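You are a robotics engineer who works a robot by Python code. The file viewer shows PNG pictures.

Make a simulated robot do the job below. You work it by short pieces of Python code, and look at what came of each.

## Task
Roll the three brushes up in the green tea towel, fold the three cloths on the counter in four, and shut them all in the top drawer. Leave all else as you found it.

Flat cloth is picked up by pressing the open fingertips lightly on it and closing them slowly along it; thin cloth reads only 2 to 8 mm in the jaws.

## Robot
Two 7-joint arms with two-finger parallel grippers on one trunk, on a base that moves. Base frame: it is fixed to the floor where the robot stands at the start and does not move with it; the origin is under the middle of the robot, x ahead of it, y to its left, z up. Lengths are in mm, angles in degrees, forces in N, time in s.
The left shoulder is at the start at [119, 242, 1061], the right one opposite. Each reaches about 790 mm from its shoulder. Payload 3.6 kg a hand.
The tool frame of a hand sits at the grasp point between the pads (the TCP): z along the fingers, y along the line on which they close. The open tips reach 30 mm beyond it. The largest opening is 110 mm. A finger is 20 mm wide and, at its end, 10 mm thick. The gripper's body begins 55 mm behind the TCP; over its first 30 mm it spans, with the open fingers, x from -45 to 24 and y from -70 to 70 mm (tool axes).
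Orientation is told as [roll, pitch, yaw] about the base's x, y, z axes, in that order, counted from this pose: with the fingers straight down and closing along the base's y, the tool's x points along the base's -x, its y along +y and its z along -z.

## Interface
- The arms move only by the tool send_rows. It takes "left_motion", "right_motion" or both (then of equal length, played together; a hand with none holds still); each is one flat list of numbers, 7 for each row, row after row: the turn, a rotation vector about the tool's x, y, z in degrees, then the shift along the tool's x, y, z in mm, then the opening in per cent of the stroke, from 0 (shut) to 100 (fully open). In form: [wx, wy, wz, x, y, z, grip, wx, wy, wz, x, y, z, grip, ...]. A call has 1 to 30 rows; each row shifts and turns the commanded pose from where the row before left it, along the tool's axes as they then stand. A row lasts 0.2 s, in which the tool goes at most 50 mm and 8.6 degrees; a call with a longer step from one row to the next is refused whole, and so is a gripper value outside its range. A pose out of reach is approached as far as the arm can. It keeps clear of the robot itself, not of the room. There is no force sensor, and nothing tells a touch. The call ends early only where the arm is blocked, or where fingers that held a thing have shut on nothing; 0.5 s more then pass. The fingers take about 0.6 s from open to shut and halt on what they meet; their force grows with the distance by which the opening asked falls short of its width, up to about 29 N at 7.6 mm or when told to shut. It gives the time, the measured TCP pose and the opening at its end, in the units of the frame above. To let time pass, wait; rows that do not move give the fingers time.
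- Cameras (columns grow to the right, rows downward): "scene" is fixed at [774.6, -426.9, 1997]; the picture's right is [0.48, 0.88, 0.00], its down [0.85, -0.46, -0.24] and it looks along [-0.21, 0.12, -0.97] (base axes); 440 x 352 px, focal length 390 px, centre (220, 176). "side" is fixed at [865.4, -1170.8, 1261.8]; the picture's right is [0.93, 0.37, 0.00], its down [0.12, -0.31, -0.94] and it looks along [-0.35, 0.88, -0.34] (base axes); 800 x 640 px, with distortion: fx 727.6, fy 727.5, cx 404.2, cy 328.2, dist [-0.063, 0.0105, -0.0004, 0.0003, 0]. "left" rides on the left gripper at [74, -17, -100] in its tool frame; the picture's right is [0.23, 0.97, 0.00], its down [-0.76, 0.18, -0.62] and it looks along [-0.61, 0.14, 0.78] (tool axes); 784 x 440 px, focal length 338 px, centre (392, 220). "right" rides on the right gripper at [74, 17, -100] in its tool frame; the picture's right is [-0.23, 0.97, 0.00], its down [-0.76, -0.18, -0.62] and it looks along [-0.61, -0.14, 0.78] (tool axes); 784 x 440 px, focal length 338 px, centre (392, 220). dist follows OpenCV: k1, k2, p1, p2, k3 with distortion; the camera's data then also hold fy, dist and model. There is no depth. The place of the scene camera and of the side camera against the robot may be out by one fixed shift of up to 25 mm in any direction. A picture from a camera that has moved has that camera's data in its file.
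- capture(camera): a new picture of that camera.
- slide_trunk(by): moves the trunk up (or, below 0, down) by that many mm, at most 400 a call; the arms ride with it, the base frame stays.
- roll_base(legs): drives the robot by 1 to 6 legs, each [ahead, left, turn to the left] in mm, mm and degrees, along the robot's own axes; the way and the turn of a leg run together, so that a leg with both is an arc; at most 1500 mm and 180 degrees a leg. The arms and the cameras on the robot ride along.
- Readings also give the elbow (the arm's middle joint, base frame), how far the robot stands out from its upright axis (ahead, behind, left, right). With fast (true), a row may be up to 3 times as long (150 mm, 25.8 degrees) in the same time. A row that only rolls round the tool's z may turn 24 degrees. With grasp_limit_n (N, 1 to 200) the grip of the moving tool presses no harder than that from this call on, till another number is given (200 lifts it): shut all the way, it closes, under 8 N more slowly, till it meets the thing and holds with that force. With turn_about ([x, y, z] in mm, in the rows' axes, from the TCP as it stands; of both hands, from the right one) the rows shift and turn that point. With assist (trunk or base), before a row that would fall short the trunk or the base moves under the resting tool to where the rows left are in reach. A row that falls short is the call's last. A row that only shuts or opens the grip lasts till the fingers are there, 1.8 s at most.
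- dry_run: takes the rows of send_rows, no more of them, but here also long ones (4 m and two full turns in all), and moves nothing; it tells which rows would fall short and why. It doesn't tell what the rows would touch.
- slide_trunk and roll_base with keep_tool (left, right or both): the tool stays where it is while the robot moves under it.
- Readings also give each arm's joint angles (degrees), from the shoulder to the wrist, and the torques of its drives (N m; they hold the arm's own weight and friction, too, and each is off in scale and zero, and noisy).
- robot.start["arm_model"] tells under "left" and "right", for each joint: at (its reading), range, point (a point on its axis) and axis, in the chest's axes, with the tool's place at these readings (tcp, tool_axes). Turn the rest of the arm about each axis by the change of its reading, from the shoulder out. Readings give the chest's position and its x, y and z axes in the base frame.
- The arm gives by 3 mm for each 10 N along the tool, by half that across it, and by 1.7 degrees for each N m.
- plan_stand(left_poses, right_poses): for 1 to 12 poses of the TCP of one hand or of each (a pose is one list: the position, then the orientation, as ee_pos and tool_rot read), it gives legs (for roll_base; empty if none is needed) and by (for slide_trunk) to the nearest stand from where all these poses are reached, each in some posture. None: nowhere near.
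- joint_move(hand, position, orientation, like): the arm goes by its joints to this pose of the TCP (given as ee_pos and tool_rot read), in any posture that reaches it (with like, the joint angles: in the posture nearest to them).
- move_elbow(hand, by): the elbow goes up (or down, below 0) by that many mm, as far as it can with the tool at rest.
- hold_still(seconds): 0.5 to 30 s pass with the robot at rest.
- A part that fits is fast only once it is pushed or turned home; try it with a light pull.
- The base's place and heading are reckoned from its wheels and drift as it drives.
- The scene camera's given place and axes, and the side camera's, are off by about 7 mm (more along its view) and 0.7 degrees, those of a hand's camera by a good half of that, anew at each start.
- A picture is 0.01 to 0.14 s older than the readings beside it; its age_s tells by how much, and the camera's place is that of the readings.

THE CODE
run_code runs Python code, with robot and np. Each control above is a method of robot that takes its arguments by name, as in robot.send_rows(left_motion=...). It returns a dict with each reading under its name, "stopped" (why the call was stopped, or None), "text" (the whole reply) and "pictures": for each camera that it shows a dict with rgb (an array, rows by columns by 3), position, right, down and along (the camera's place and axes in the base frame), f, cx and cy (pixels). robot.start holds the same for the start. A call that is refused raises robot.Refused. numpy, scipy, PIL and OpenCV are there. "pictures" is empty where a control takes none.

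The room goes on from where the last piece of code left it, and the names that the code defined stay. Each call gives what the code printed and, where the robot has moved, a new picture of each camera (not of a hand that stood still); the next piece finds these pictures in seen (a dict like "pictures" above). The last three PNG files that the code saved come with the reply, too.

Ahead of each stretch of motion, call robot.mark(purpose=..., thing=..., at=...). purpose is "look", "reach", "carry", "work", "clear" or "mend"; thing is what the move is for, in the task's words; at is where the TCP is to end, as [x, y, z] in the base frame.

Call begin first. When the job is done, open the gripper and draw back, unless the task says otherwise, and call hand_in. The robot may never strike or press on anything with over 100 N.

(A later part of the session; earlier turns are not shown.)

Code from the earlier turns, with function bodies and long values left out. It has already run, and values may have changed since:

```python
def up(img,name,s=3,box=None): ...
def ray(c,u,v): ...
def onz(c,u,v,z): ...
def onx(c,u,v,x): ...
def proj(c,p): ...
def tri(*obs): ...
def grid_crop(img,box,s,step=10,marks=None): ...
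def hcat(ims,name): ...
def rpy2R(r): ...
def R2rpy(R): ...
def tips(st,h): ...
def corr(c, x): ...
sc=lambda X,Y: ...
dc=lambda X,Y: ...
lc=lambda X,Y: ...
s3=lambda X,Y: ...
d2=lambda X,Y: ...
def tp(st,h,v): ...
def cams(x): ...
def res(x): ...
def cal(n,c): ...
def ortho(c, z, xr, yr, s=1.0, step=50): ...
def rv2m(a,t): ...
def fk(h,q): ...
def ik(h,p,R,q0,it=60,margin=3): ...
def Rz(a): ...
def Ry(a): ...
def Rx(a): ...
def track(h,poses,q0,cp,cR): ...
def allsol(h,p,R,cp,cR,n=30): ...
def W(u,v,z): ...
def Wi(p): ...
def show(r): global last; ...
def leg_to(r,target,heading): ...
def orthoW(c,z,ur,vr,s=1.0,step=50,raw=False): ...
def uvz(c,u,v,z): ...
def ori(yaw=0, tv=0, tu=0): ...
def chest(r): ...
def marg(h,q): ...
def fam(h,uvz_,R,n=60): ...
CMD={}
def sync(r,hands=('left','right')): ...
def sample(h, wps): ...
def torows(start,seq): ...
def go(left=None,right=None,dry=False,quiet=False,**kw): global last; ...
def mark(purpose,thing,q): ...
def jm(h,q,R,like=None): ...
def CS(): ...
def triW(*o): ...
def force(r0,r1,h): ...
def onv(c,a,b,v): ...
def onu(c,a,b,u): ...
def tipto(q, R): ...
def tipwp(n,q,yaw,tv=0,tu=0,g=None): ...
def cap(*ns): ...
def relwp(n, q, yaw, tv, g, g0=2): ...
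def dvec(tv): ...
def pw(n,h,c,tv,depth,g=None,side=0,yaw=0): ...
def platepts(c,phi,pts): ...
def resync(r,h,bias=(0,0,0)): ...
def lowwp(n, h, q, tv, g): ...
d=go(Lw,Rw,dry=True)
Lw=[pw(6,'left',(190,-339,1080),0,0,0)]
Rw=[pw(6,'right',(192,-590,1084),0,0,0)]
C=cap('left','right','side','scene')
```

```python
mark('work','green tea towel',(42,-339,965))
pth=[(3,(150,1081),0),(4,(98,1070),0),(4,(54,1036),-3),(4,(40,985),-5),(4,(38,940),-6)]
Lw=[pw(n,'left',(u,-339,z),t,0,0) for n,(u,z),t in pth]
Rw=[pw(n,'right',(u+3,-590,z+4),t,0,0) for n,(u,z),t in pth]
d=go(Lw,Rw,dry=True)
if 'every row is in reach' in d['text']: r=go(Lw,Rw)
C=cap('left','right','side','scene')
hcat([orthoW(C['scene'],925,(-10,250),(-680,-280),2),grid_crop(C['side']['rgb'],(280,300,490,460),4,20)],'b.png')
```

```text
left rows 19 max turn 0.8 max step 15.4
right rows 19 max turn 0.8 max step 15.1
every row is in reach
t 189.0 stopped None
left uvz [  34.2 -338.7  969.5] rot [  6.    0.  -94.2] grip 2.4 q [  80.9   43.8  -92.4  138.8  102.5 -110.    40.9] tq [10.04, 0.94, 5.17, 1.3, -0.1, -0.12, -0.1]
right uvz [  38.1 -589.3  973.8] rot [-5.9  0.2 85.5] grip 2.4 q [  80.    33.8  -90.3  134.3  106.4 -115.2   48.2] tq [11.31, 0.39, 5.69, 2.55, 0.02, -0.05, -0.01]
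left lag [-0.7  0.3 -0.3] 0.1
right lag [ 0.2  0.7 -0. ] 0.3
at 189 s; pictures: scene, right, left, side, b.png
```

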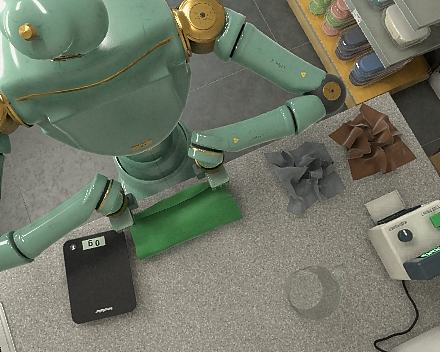

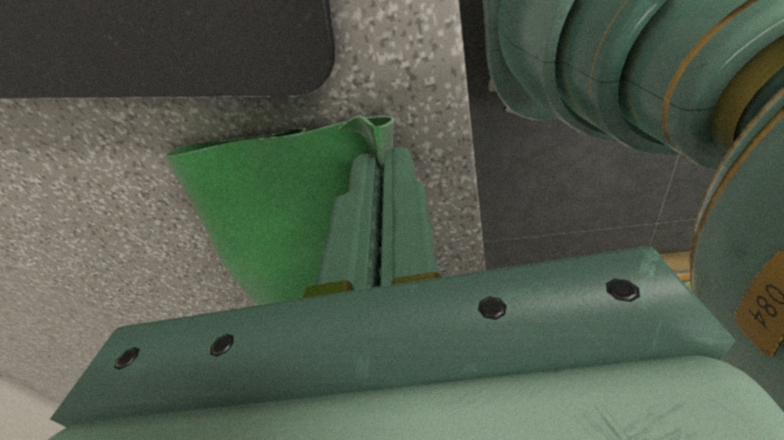

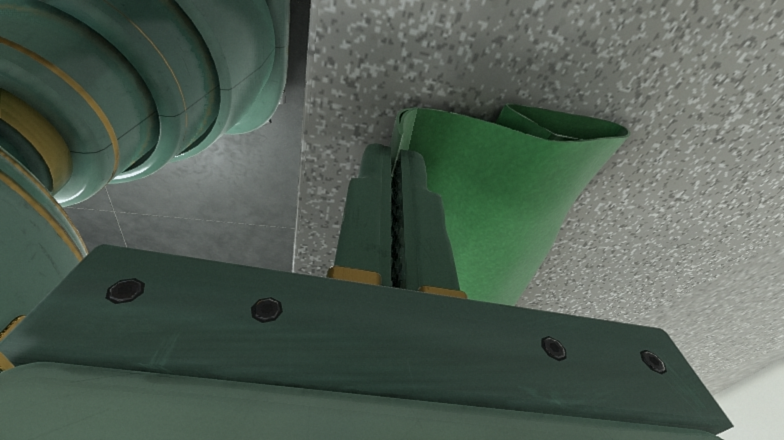

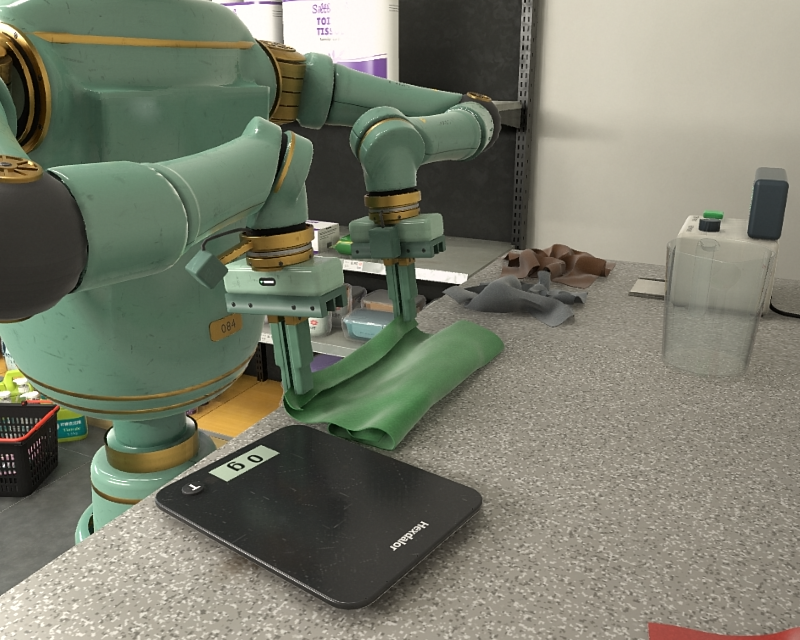

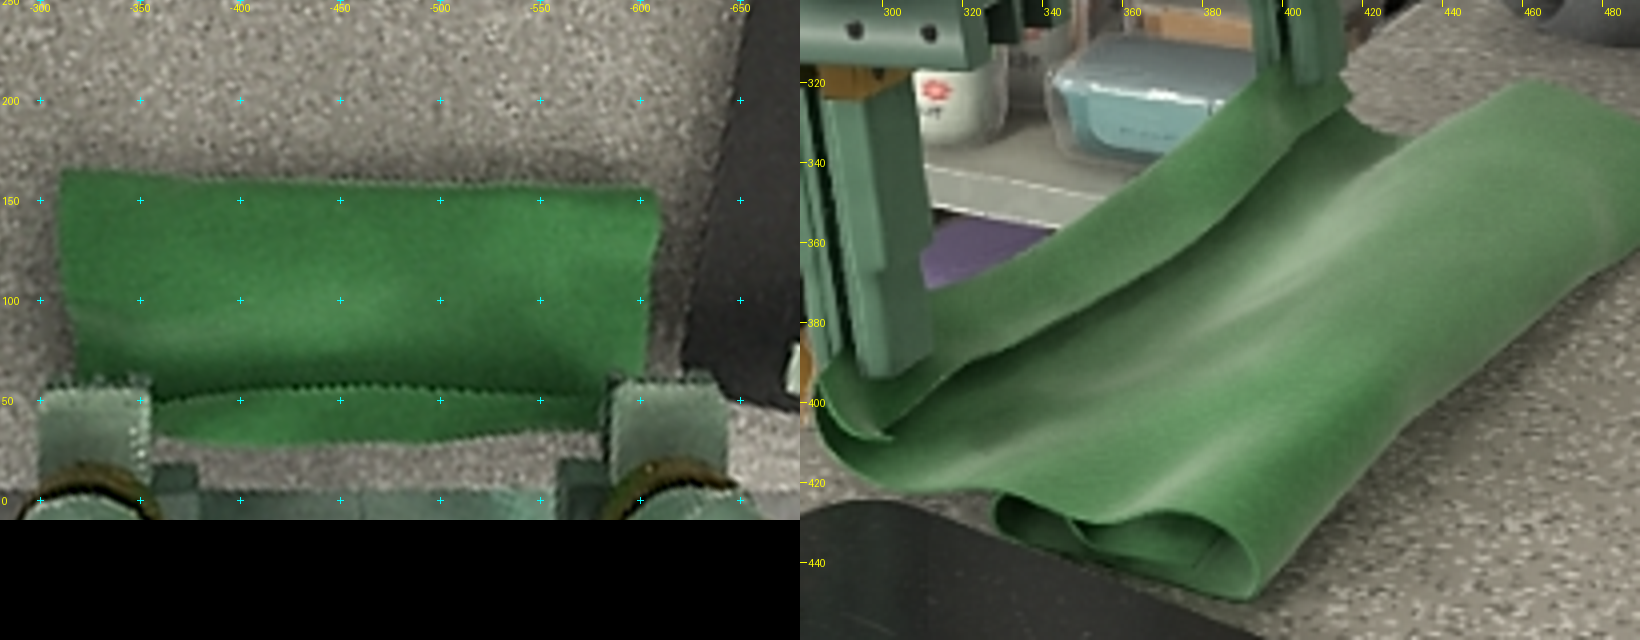

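```python
mark('clear','green tea towel',(60,-350,1010))
Lw=[pw(2,'left',(32,-339,932),-3,0,0),pw(3,'left',(28,-339,932),0,0,44),(1,None,None,44),pw(4,'left',(34,-342,980),0,0,56),pw(6,'left',(122,-393,972),0,0,94)]
Rw=[pw(2,'right',(35,-590,936),-3,0,0),pw(3,'right',(31,-590,936),0,0,44),(1,None,None,44),pw(4,'right',(37,-586,984),0,0,56),pw(6,'right',(124,-527,976),0,0,94)]
d=go(Lw,Rw,dry=True)
if 'every row is in reach' in d['text']: r=go(Lw,Rw)
C=cap('left','right','side','scene')
hcat([orthoW(C['left'],918,(-20,220),(-480,-280),3),orthoW(C['right'],921,(-20,220),(-640,-440),3),grid_crop(C['side']['rgb'],(260,330,440,460),3,20)],'a.png')
```

```text
left rows 16 max turn 1.5 max step 22.0
right rows 16 max turn 1.5 max step 22.7
every row is in reach
t 192.8 stopped None
left uvz [ 122.1 -392.7 1001.8] rot [  0.    0.  -94.2] grip 93.7 q [  87.    30.6  -87.5  113.5  118.  -111.    28.7] tq [12.37, 0.63, 6.94, 0.32, -0.05, 0.1, -0.14]
right uvz [ 123.9 -527.3 1005.6] rot [ 0.3  0.2 85.6] grip 94.2 q [  85.3   20.8  -84.9  107.1  119.4 -115.7   34.2] tq [13.25, 0.47, 7.09, 1.51, -0.07, 0.06, 0.09]
left lag [ 0.1  0.3 -0.2] 0.1
right lag [-0.1 -0.3 -0.4] 0.4
at 193 s; pictures: scene, right, left, side, a.png
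```

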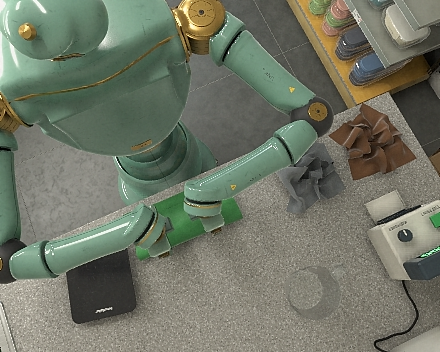

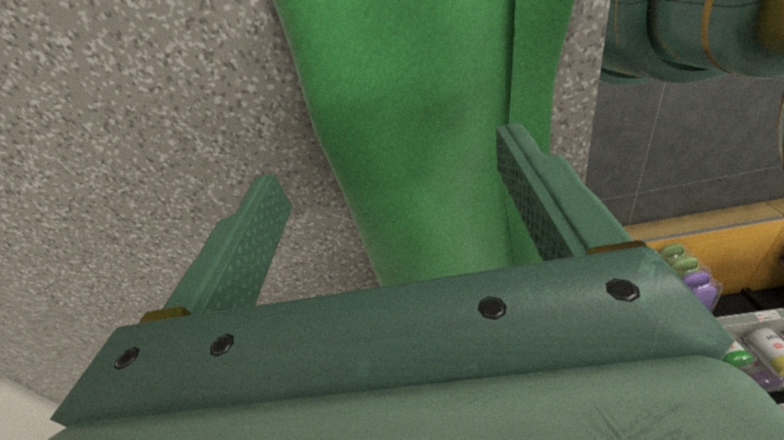

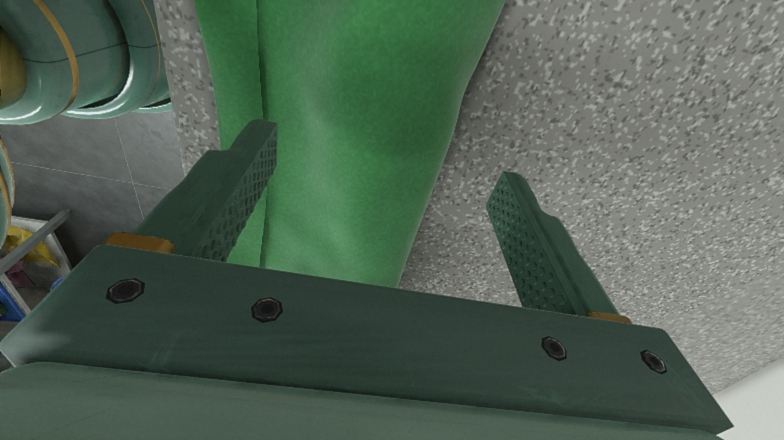

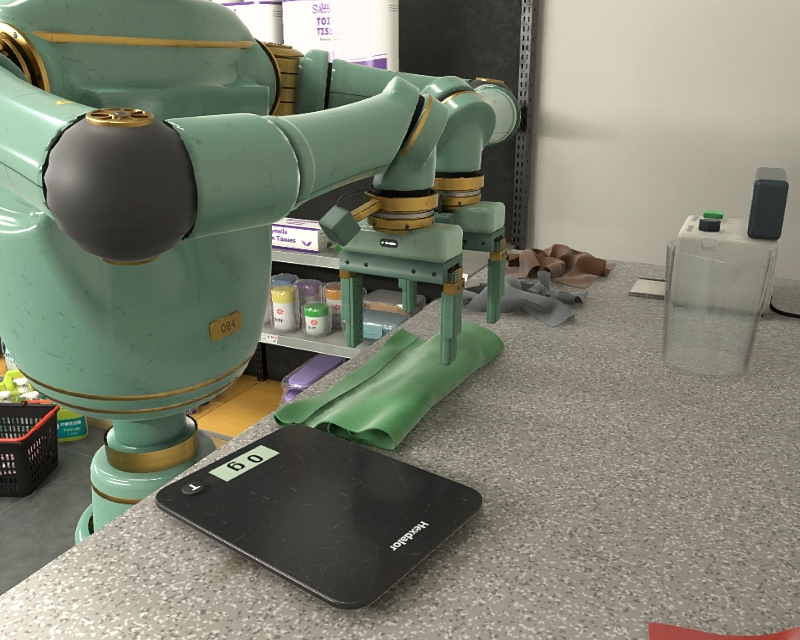

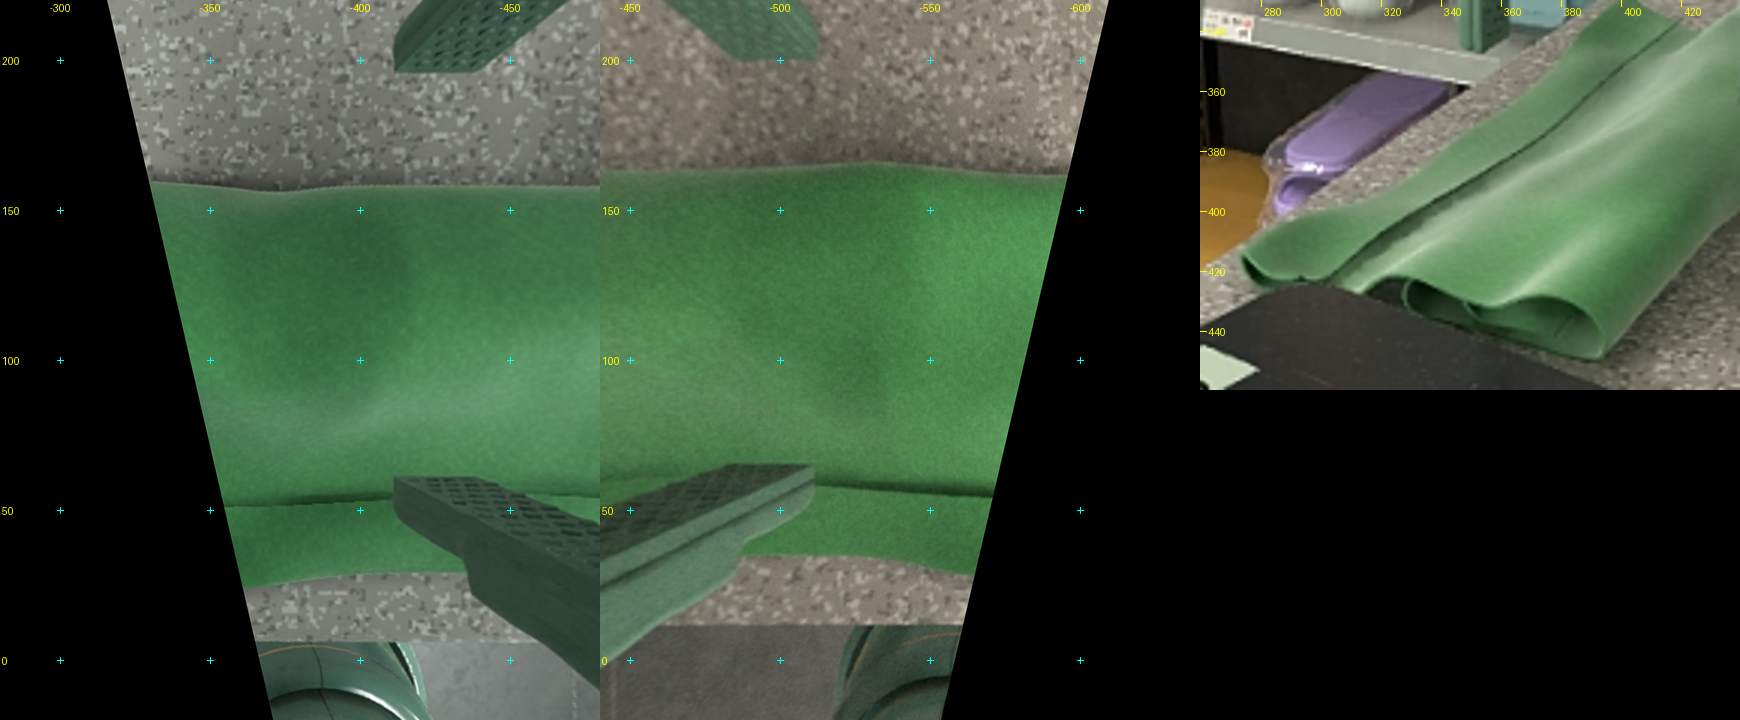

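```python
mark('work','green tea towel',(112,-393,940))
Lw=[pw(3,'left',(125,-393,940),0,0,110),pw(3,'left',(125,-393,905.5),0,0,110),pw(5,'left',(90,-393,905.5),0,0,110),pw(2,'left',(92,-393,912),0,0,110)]
Rw=[pw(3,'right',(129,-527,944),0,0,110),pw(3,'right',(129,-527,908.5),0,0,110),pw(5,'right',(95,-527,908.5),0,0,110),pw(2,'right',(97,-527,915),0,0,110)]
d=go(Lw,Rw,dry=True)
if 'every row is in reach' in d['text']: r=go(Lw,Rw)
C=cap('left','right','side','scene')
hcat([orthoW(C['left'],918,(-20,220),(-480,-280),3),orthoW(C['right'],921,(-20,220),(-640,-440),3),grid_crop(C['side']['rgb'],(260,330,440,460),3,20)],'a.png')
```

```text
left rows 13 max turn 0.0 max step 13.4
right rows 13 max turn 0.0 max step 13.8
every row is in reach
t 195.7 stopped None
left uvz [  91.9 -393.5  941.7] rot [  0.    0.  -94.3] grip 109.6 q [  79.1   31.1  -90.9  117.1  106.5 -106.8   30.3] tq [11.72, 1.24, 6.99, 1.51, -0.04, -0.04, -0.08]
right uvz [  97.  -526.8  944.3] rot [ 0.3 -0.1 85.7] grip 109.9 q [  76.5   21.3  -87.3  110.2  108.3 -112.4   35. ] tq [12.95, -0.43, 6.6, 2.27, 0.12, -0.03, 0.04]
left lag [-0.1 -0.5 -0.3] 0.0
right lag [-0.   0.2 -0.7] 0.3
at 196 s; pictures: scene, right, left, side, a.png
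```

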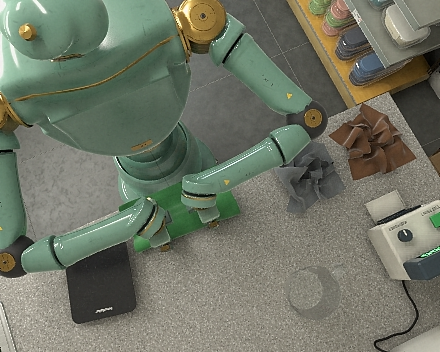

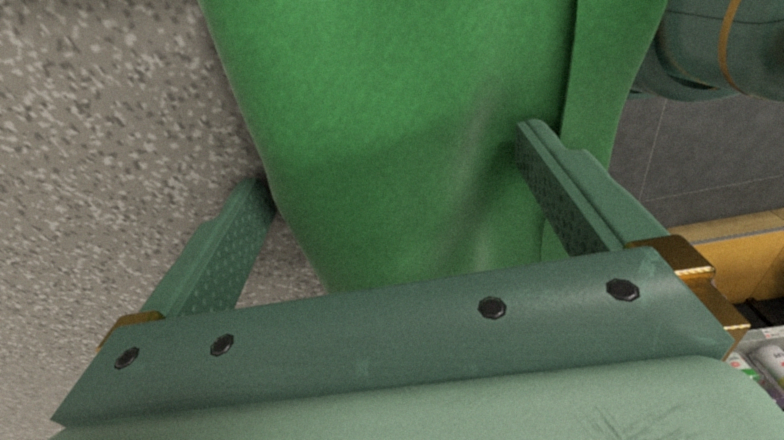

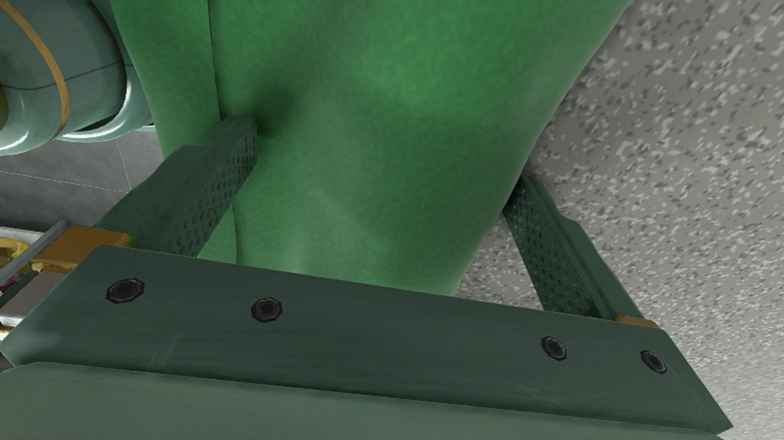

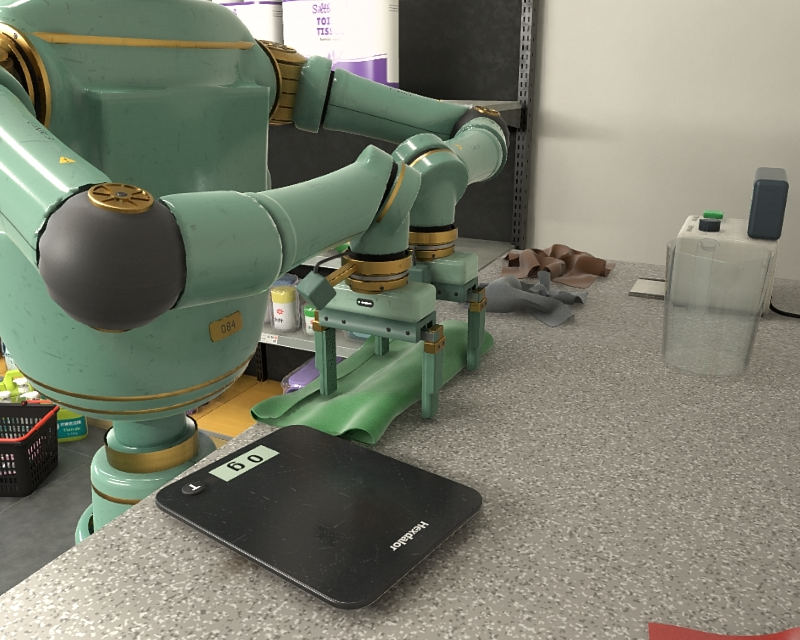

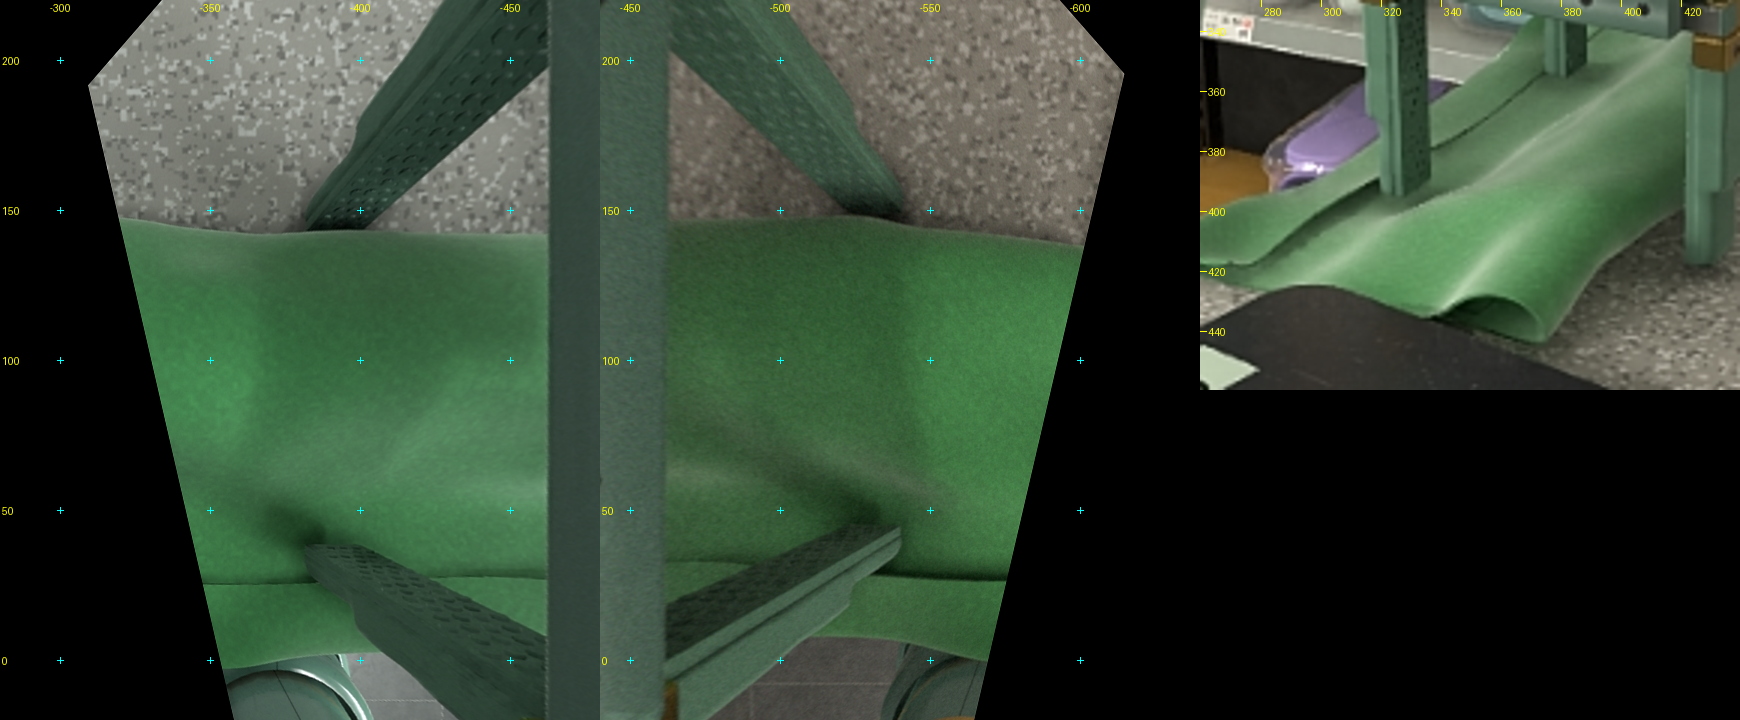

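```python
Lw=[pw(2,'left',(98,-393,930),0,0,102),pw(3,'left',(110,-393,934),0,0,78),pw(3,'left',(110,-393,909.5),0,0,78),pw(5,'left',(112,-393,909.5),0,0,30),(4,None,None,0)]
Rw=[pw(2,'right',(103,-527,933),0,0,102),pw(3,'right',(115,-527,937),0,0,78),pw(3,'right',(115,-527,913),0,0,78),pw(5,'right',(116,-527,913),0,0,30),(4,None,None,0)]
r=go(Lw,Rw,grasp_limit_n=16)
C=cap('side','scene')
hcat([orthoW(C['scene'],925,(-10,250),(-680,-280),2),grid_crop(C['side']['rgb'],(260,310,490,460),4,20)],'b.png')
```

```text
t 201.8 stopped None
left uvz [ 110.6 -392.9  939.7] rot [  0.4  -0.1 -94.5] grip 44.3 q [  77.9   30.5  -89.   113.1  106.1 -107.3   26.6] tq [11.86, 0.5, 6.09, 0.62, 0.29, -0.13, -0.03]
right uvz [ 114.8 -524.7  953.2] rot [ 1.  -0.8 85.8] grip 49.1 q [  76.8   20.8  -85.   106.3  110.3 -112.9   31.2] tq [6.05, 2.1, -0.99, -1.42, -1.33, -1.0, 0.02]
left lag [-1.4  0.1  0.2] 0.5
right lag [-1.2  2.3 10.2] 1.3
at 203 s; pictures: scene, right, left, side, b.png
```

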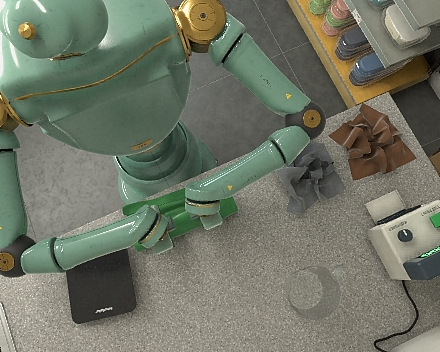

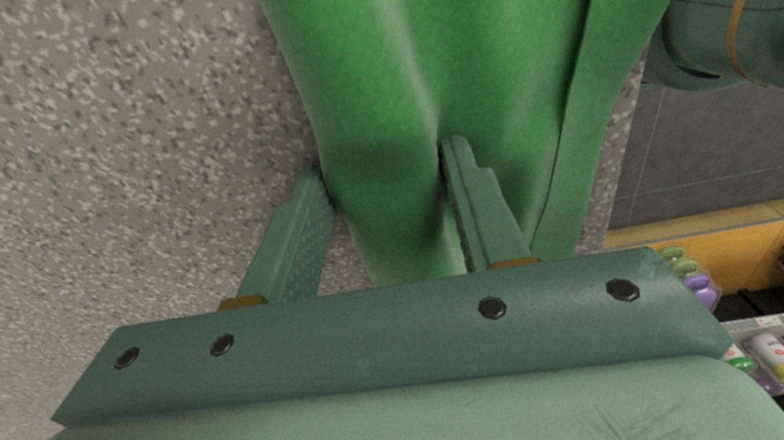

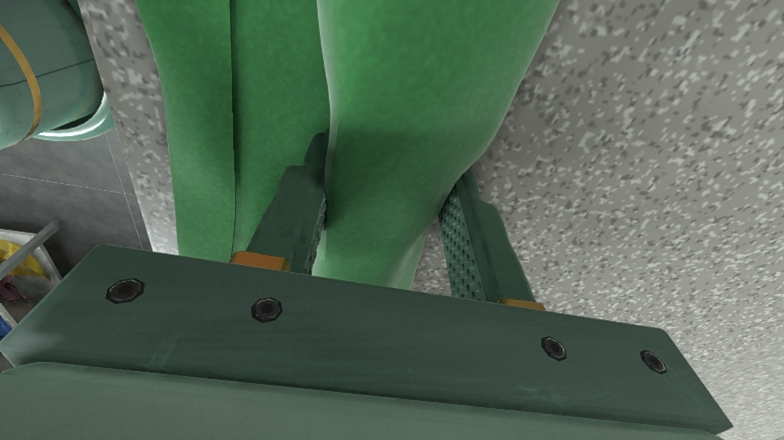

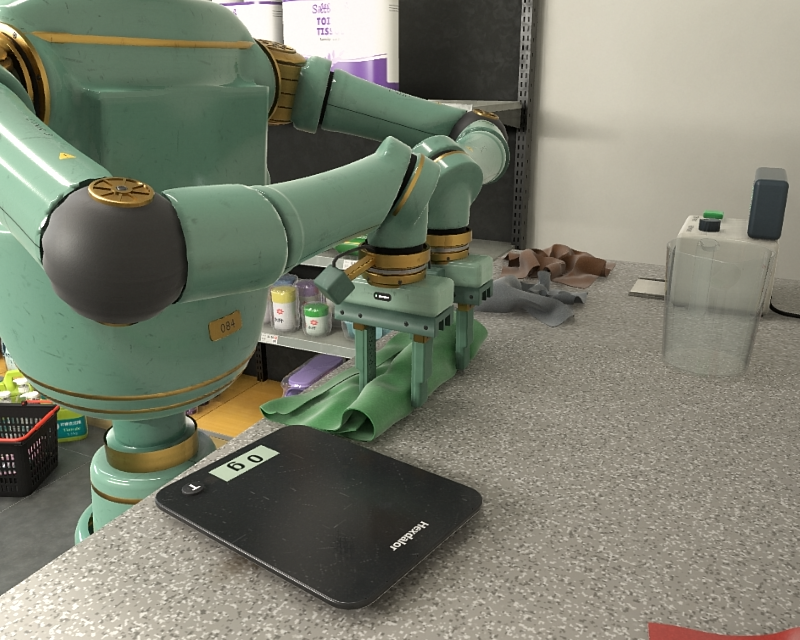

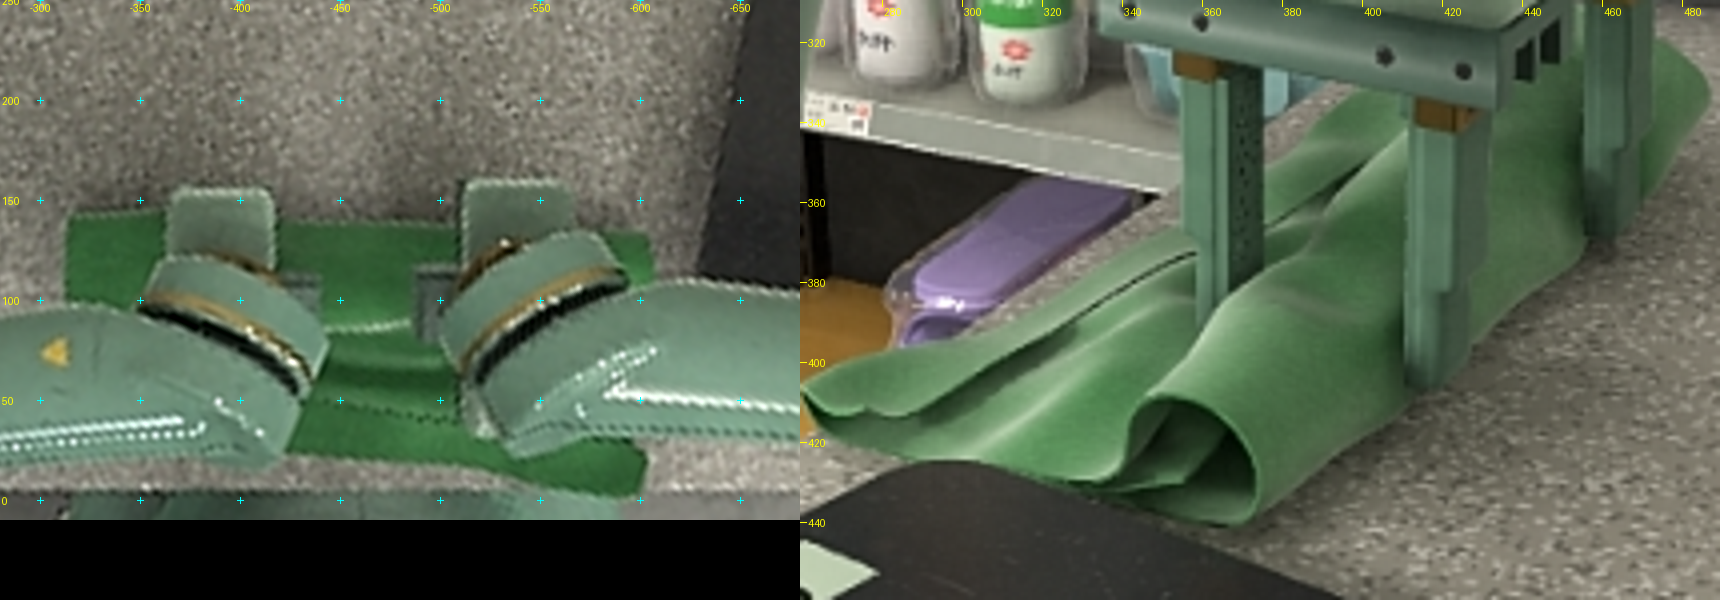

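```python
mark('mend','green tea towel',(112,-527,943))
Rw=[pw(2,'right',(116,-527,930),0,0,52),pw(4,'right',(96,-527,932),0,0,98),pw(3,'right',(96,-527,913),0,0,98)]
r=go(None,Rw,grasp_limit_n=16)
lag=r['right_ee_pos'][2]-CMD['right'][0][2]
if lag<2.5:
    r=go(None,[pw(7,'right',(115,-527,913),0,0,36),(4,None,None,0)])
C=cap('side','scene')
hcat([orthoW(C['scene'],925,(-10,250),(-680,-280),2),grid_crop(C['side']['rgb'],(260,310,490,460),4,20)],'b.png')
```

```text
t 206.8 stopped None
left uvz [ 111.6 -393.9  940.5] rot [  0.2  -0.2 -94.6] grip 42.9 q [  78.    30.5  -88.9  113.1  106.4 -107.3   26.5] tq [11.71, 0.77, 5.13, 0.49, 0.01, -0.06, -0.02]
right uvz [  95.7 -526.6  943. ] rot [ 0.1 -0.2 85.8] grip 98.0 q [  76.3   21.4  -87.5  110.5  107.7 -112.    35. ] tq [12.27, 0.16, 6.61, 2.65, 0.27, 0.22, -0.02]
right lag [-0.3  0.4  0. ] 0.2
t 209.7 stopped None
left uvz [ 111.5 -393.1  940.1] rot [  0.1   0.3 -94. ] grip 41.6 q [  78.2   30.3  -89.2  112.9  106.7 -107.6   27.3] tq [11.92, -0.01, 6.42, 0.31, -0.06, -0.11, -0.24]
right uvz [ 114.8 -526.8  943.1] rot [ 0.4  0.2 85.3] grip 68.6 q [  76.7   20.7  -86.7  106.2  108.4 -111.9   31.7] tq [12.64, -1.03, 6.31, 3.37, 0.28, 0.03, -0.4]
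right lag [-0.2  0.2  0.1] 0.6
at 210 s; pictures: scene, right, side, b.png
```

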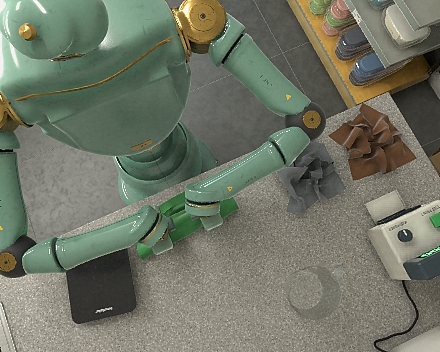

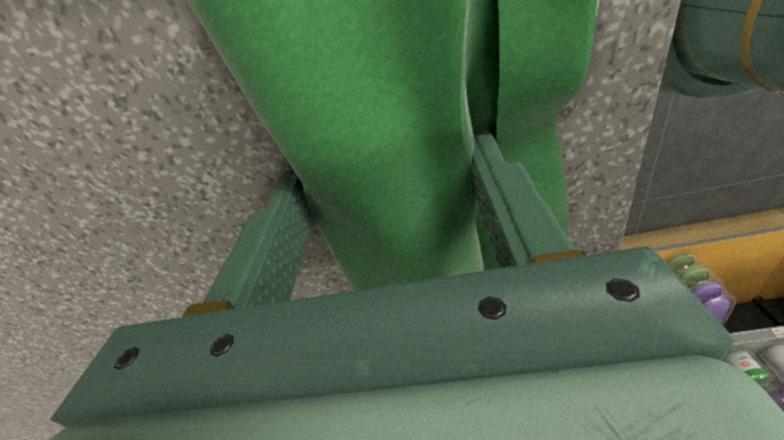

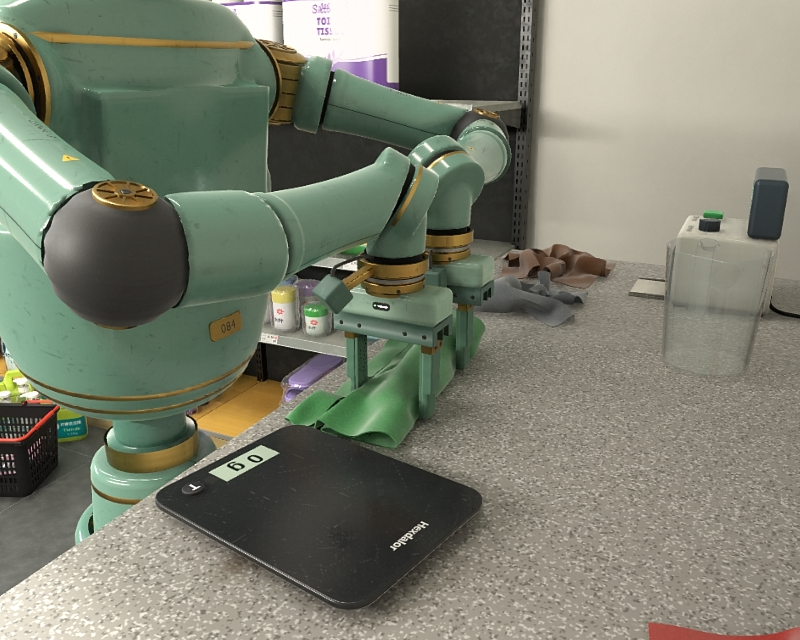

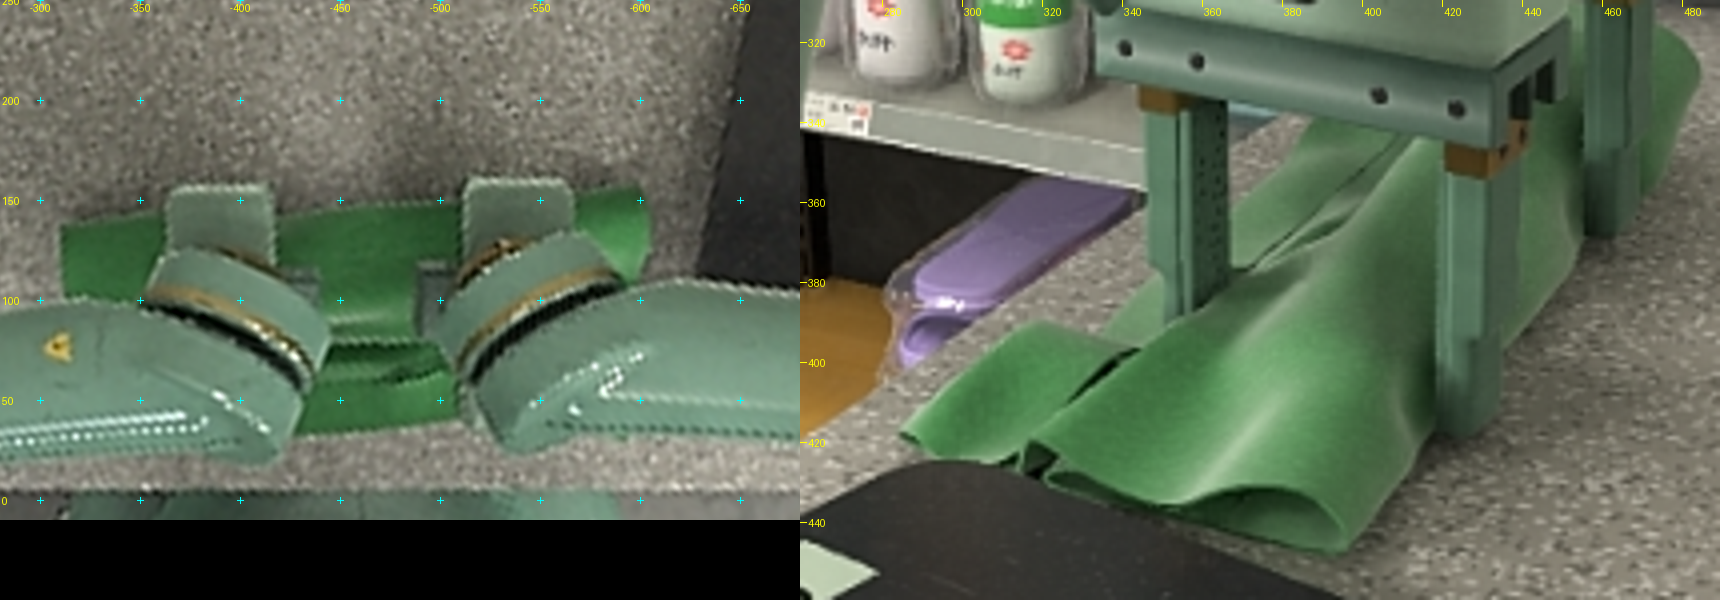

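```python
mark('work','green tea towel',(325,-413,942))
pth=[(3,(113,0,935),0),(4,(150,-4,1010),-2),(9,(372,-20,1012),-16)]
Lw=[pw(n,'left',(u-1,-393+dv,z),t,0,0) for n,(u,dv,z),t in pth]
Rw=[pw(n,'right',(u+2,-527+dv,z+3.5),t,0,0) for n,(u,dv,z),t in pth]
d=go(Lw,Rw,dry=True)
if 'every row is in reach' in d['text']: r=go(Lw,Rw,grasp_limit_n=20)
C=cap('side','scene')
hcat([grid_crop(C['side']['rgb'],(520,240,760,500),3.5,20)],'b.png')
```

```text
left rows 16 max turn 1.6 max step 30.1
right rows 16 max turn 1.6 max step 30.1
every row is in reach
t 213.5 stopped None
left uvz [ 362.1 -413.9 1039.9] rot [ 16.1   0.  -94.3] grip 40.5 q [  88.4    8.   -76.    55.2   96.6 -102.2  -12.8] tq [18.78, 2.26, 5.37, -0.25, -1.1, -0.53, -0.12]
right uvz [ 365.9 -545.8 1045.1] rot [-15.5  -0.3  85. ] grip 67.5 q [  87.4    4.3  -71.1   50.7   94.1 -105.1  -13. ] tq [17.66, 1.68, 3.95, 1.87, -0.81, -0.98, -0.4]
left lag [-0.6 -0.9 -0.9] 0.1
right lag [0.1 1.2 0.8] 0.9
at 215 s; pictures: scene, right, left, side, b.png
```

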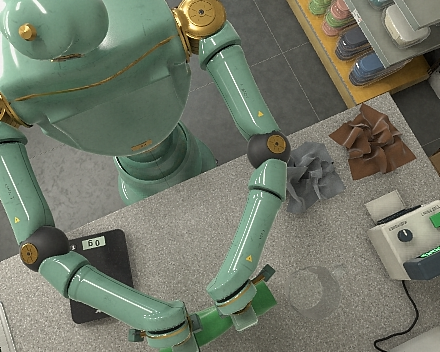

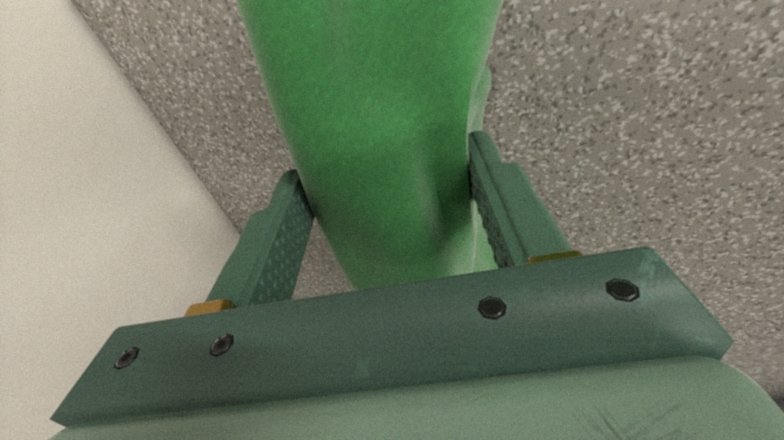

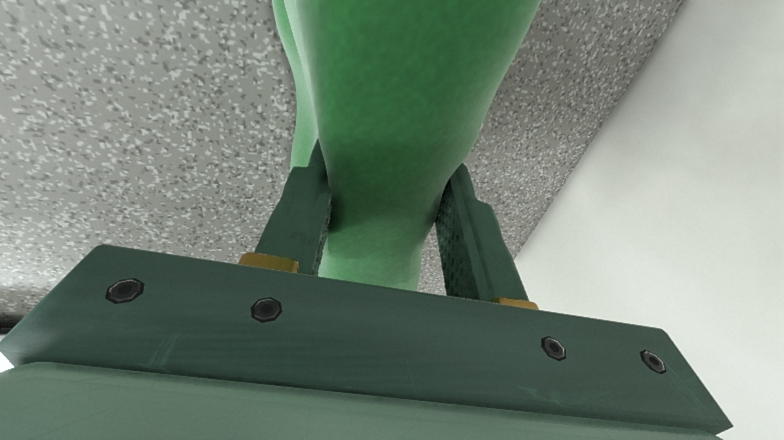

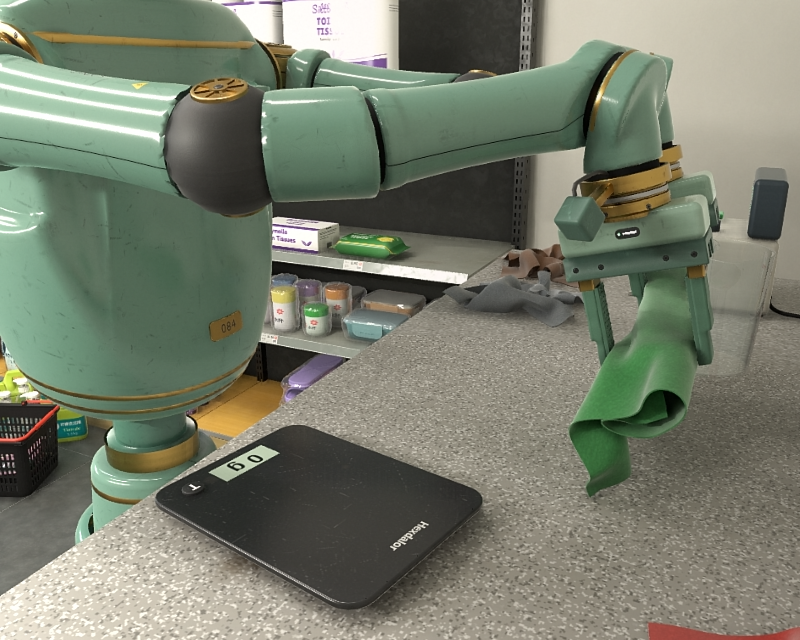

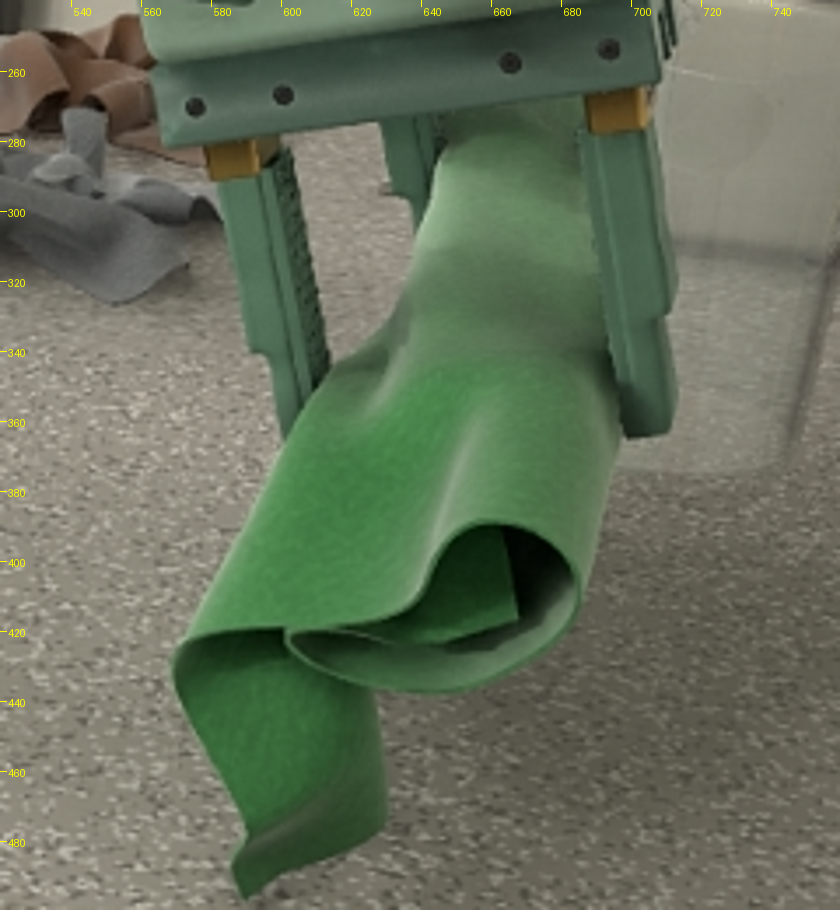

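```python
pth=[(3,(380,980),-16),(3,(360,955),-12),(4,(330,925),-4),(3,(316,912),0)]
Lw=[pw(n,'left',(u-1,-413,z),t,0,0) for n,(u,z),t in pth]+[(3,None,None,66),(1,None,None,66)]
Rw=[pw(n,'right',(u+2,-547,z+3),t,0,0) for n,(u,z),t in pth]+[(3,None,None,90),(1,None,None,90)]
d=go(Lw,Rw,dry=True)
if 'every row is in reach' in d['text']:
    r=go(Lw,Rw)
    mark('clear','green tea towel',(260,-380,1030))
    r=go([pw(4,'left',(313,-413,975),0,0,66),pw(6,'left',(220,-330,1040),0,0,60)],[pw(4,'right',(316,-547,978),0,0,90),pw(6,'right',(330,-680,1060),-20,0,70)],grasp_limit_n=200)
C=cap('side','scene')
hcat([grid_crop(C['side']['rgb'],(500,320,700,520),4,20),orthoW(C['scene'],925,(200,420),(-680,-280),2)],'b.png')
```

```text
left rows 17 max turn 2.0 max step 13.0
right rows 17 max turn 2.0 max step 13.2
every row is in reach
STOPPED stopped in row 7 (right hand): the held thing left the tool; the commanded pose is now the measured one t: 216.3
left_ee_pos: [845.2, -437.2, 984.2]
left_tool_rot: [11.9, 0.1, -94.1]
left_grip_width: 12.7
left_joint angles: [83.4, 6.7, -76.4, 51.6, 95.0, -99.6, -15.7]
left_joint torques: [17.69, -0.51, 5.61, 1.14, -0.09, -0.05, -0.14]
left_elbow: [589.9, -241.8, 1172.0]
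right_ee_pos: [837.9, -571.7, 986.7]
right_tool_rot: [-11.9, 0.1, 85.5]
right_grip_width: 40.0
right_joint angles: [82.2, 3.4, -71.7, 48.1, 91.6, -101.7, -16.2]
right_joint torques: [17.4, 0.08, 4.66, 3.28, -0.17, 0.12, 0.07]
right_elbow: [553.0, -723.0, 1168.0]
left joints allow a turn about the tool's z of: [150.0, -190.0]
right joints allow a turn about the tool's z of: [190.0, -150.0]
trunk travel left (down, up): [-350.0, 414.0]
robot x, y, heading: [206.9, -464.2, -4.1]
stands out: [680.0, 280.0, 320.0, 310.0]
chest position: [246.1, -466.5, 1236.2]
chest axes: [[0.9915, -0.0735, -0.1074], [0.0739, 0.9973, -0.0001], [0.1071, -0.0078, 0.9942]]
stopped in row 7 (right hand): the held thing left the tool; the commanded pose is now the measured one
t 216.3 stopped stopped in row 7 (right hand): the held thing left the tool; the commanded pose is now the measured one
left uvz [ 352.6 -412.   984.2] rot [ 11.9   0.1 -94.1] grip 12.7 q [ 83.4   6.7 -76.4  51.6  95.  -99.6 -15.7] tq [17.69, -0.51, 5.61, 1.14, -0.09, -0.05, -0.14]
right uvz [ 355.4 -546.7  986.7] rot [-11.9   0.1  85.5] grip 40.0 q [  82.2    3.4  -71.7   48.1   91.6 -101.7  -16.2] tq [17.4, 0.08, 4.66, 3.28, -0.17, 0.12, 0.07]
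left lag [0. 0. 0.] 0.0
right lag [0. 0. 0.] 0.0
t 219.3 stopped None
left uvz [ 219.6 -329.8 1069.8] rot [  0.2  -0.2 -94.1] grip 59.7 q [  91.    33.3  -78.1   94.4  128.9 -123.    13.1] tq [14.99, -0.37, 6.94, -0.43, 0.02, -0.02, -0.11]
right uvz [ 319.6 -680.  1088.3] rot [-19.8   0.   85.7] grip 69.4 q [  83.8   31.9  -64.6   85.2  100.9 -115.4   -5.4] tq [16.51, 0.33, 6.39, 1.72, -0.18, -0.02, 0.05]
left lag [-0.4  0.2 -0.2] 0.3
right lag [-0.1 -0.   0.1] 0.2
at 219 s; pictures: scene, right, left, side, b.png
```

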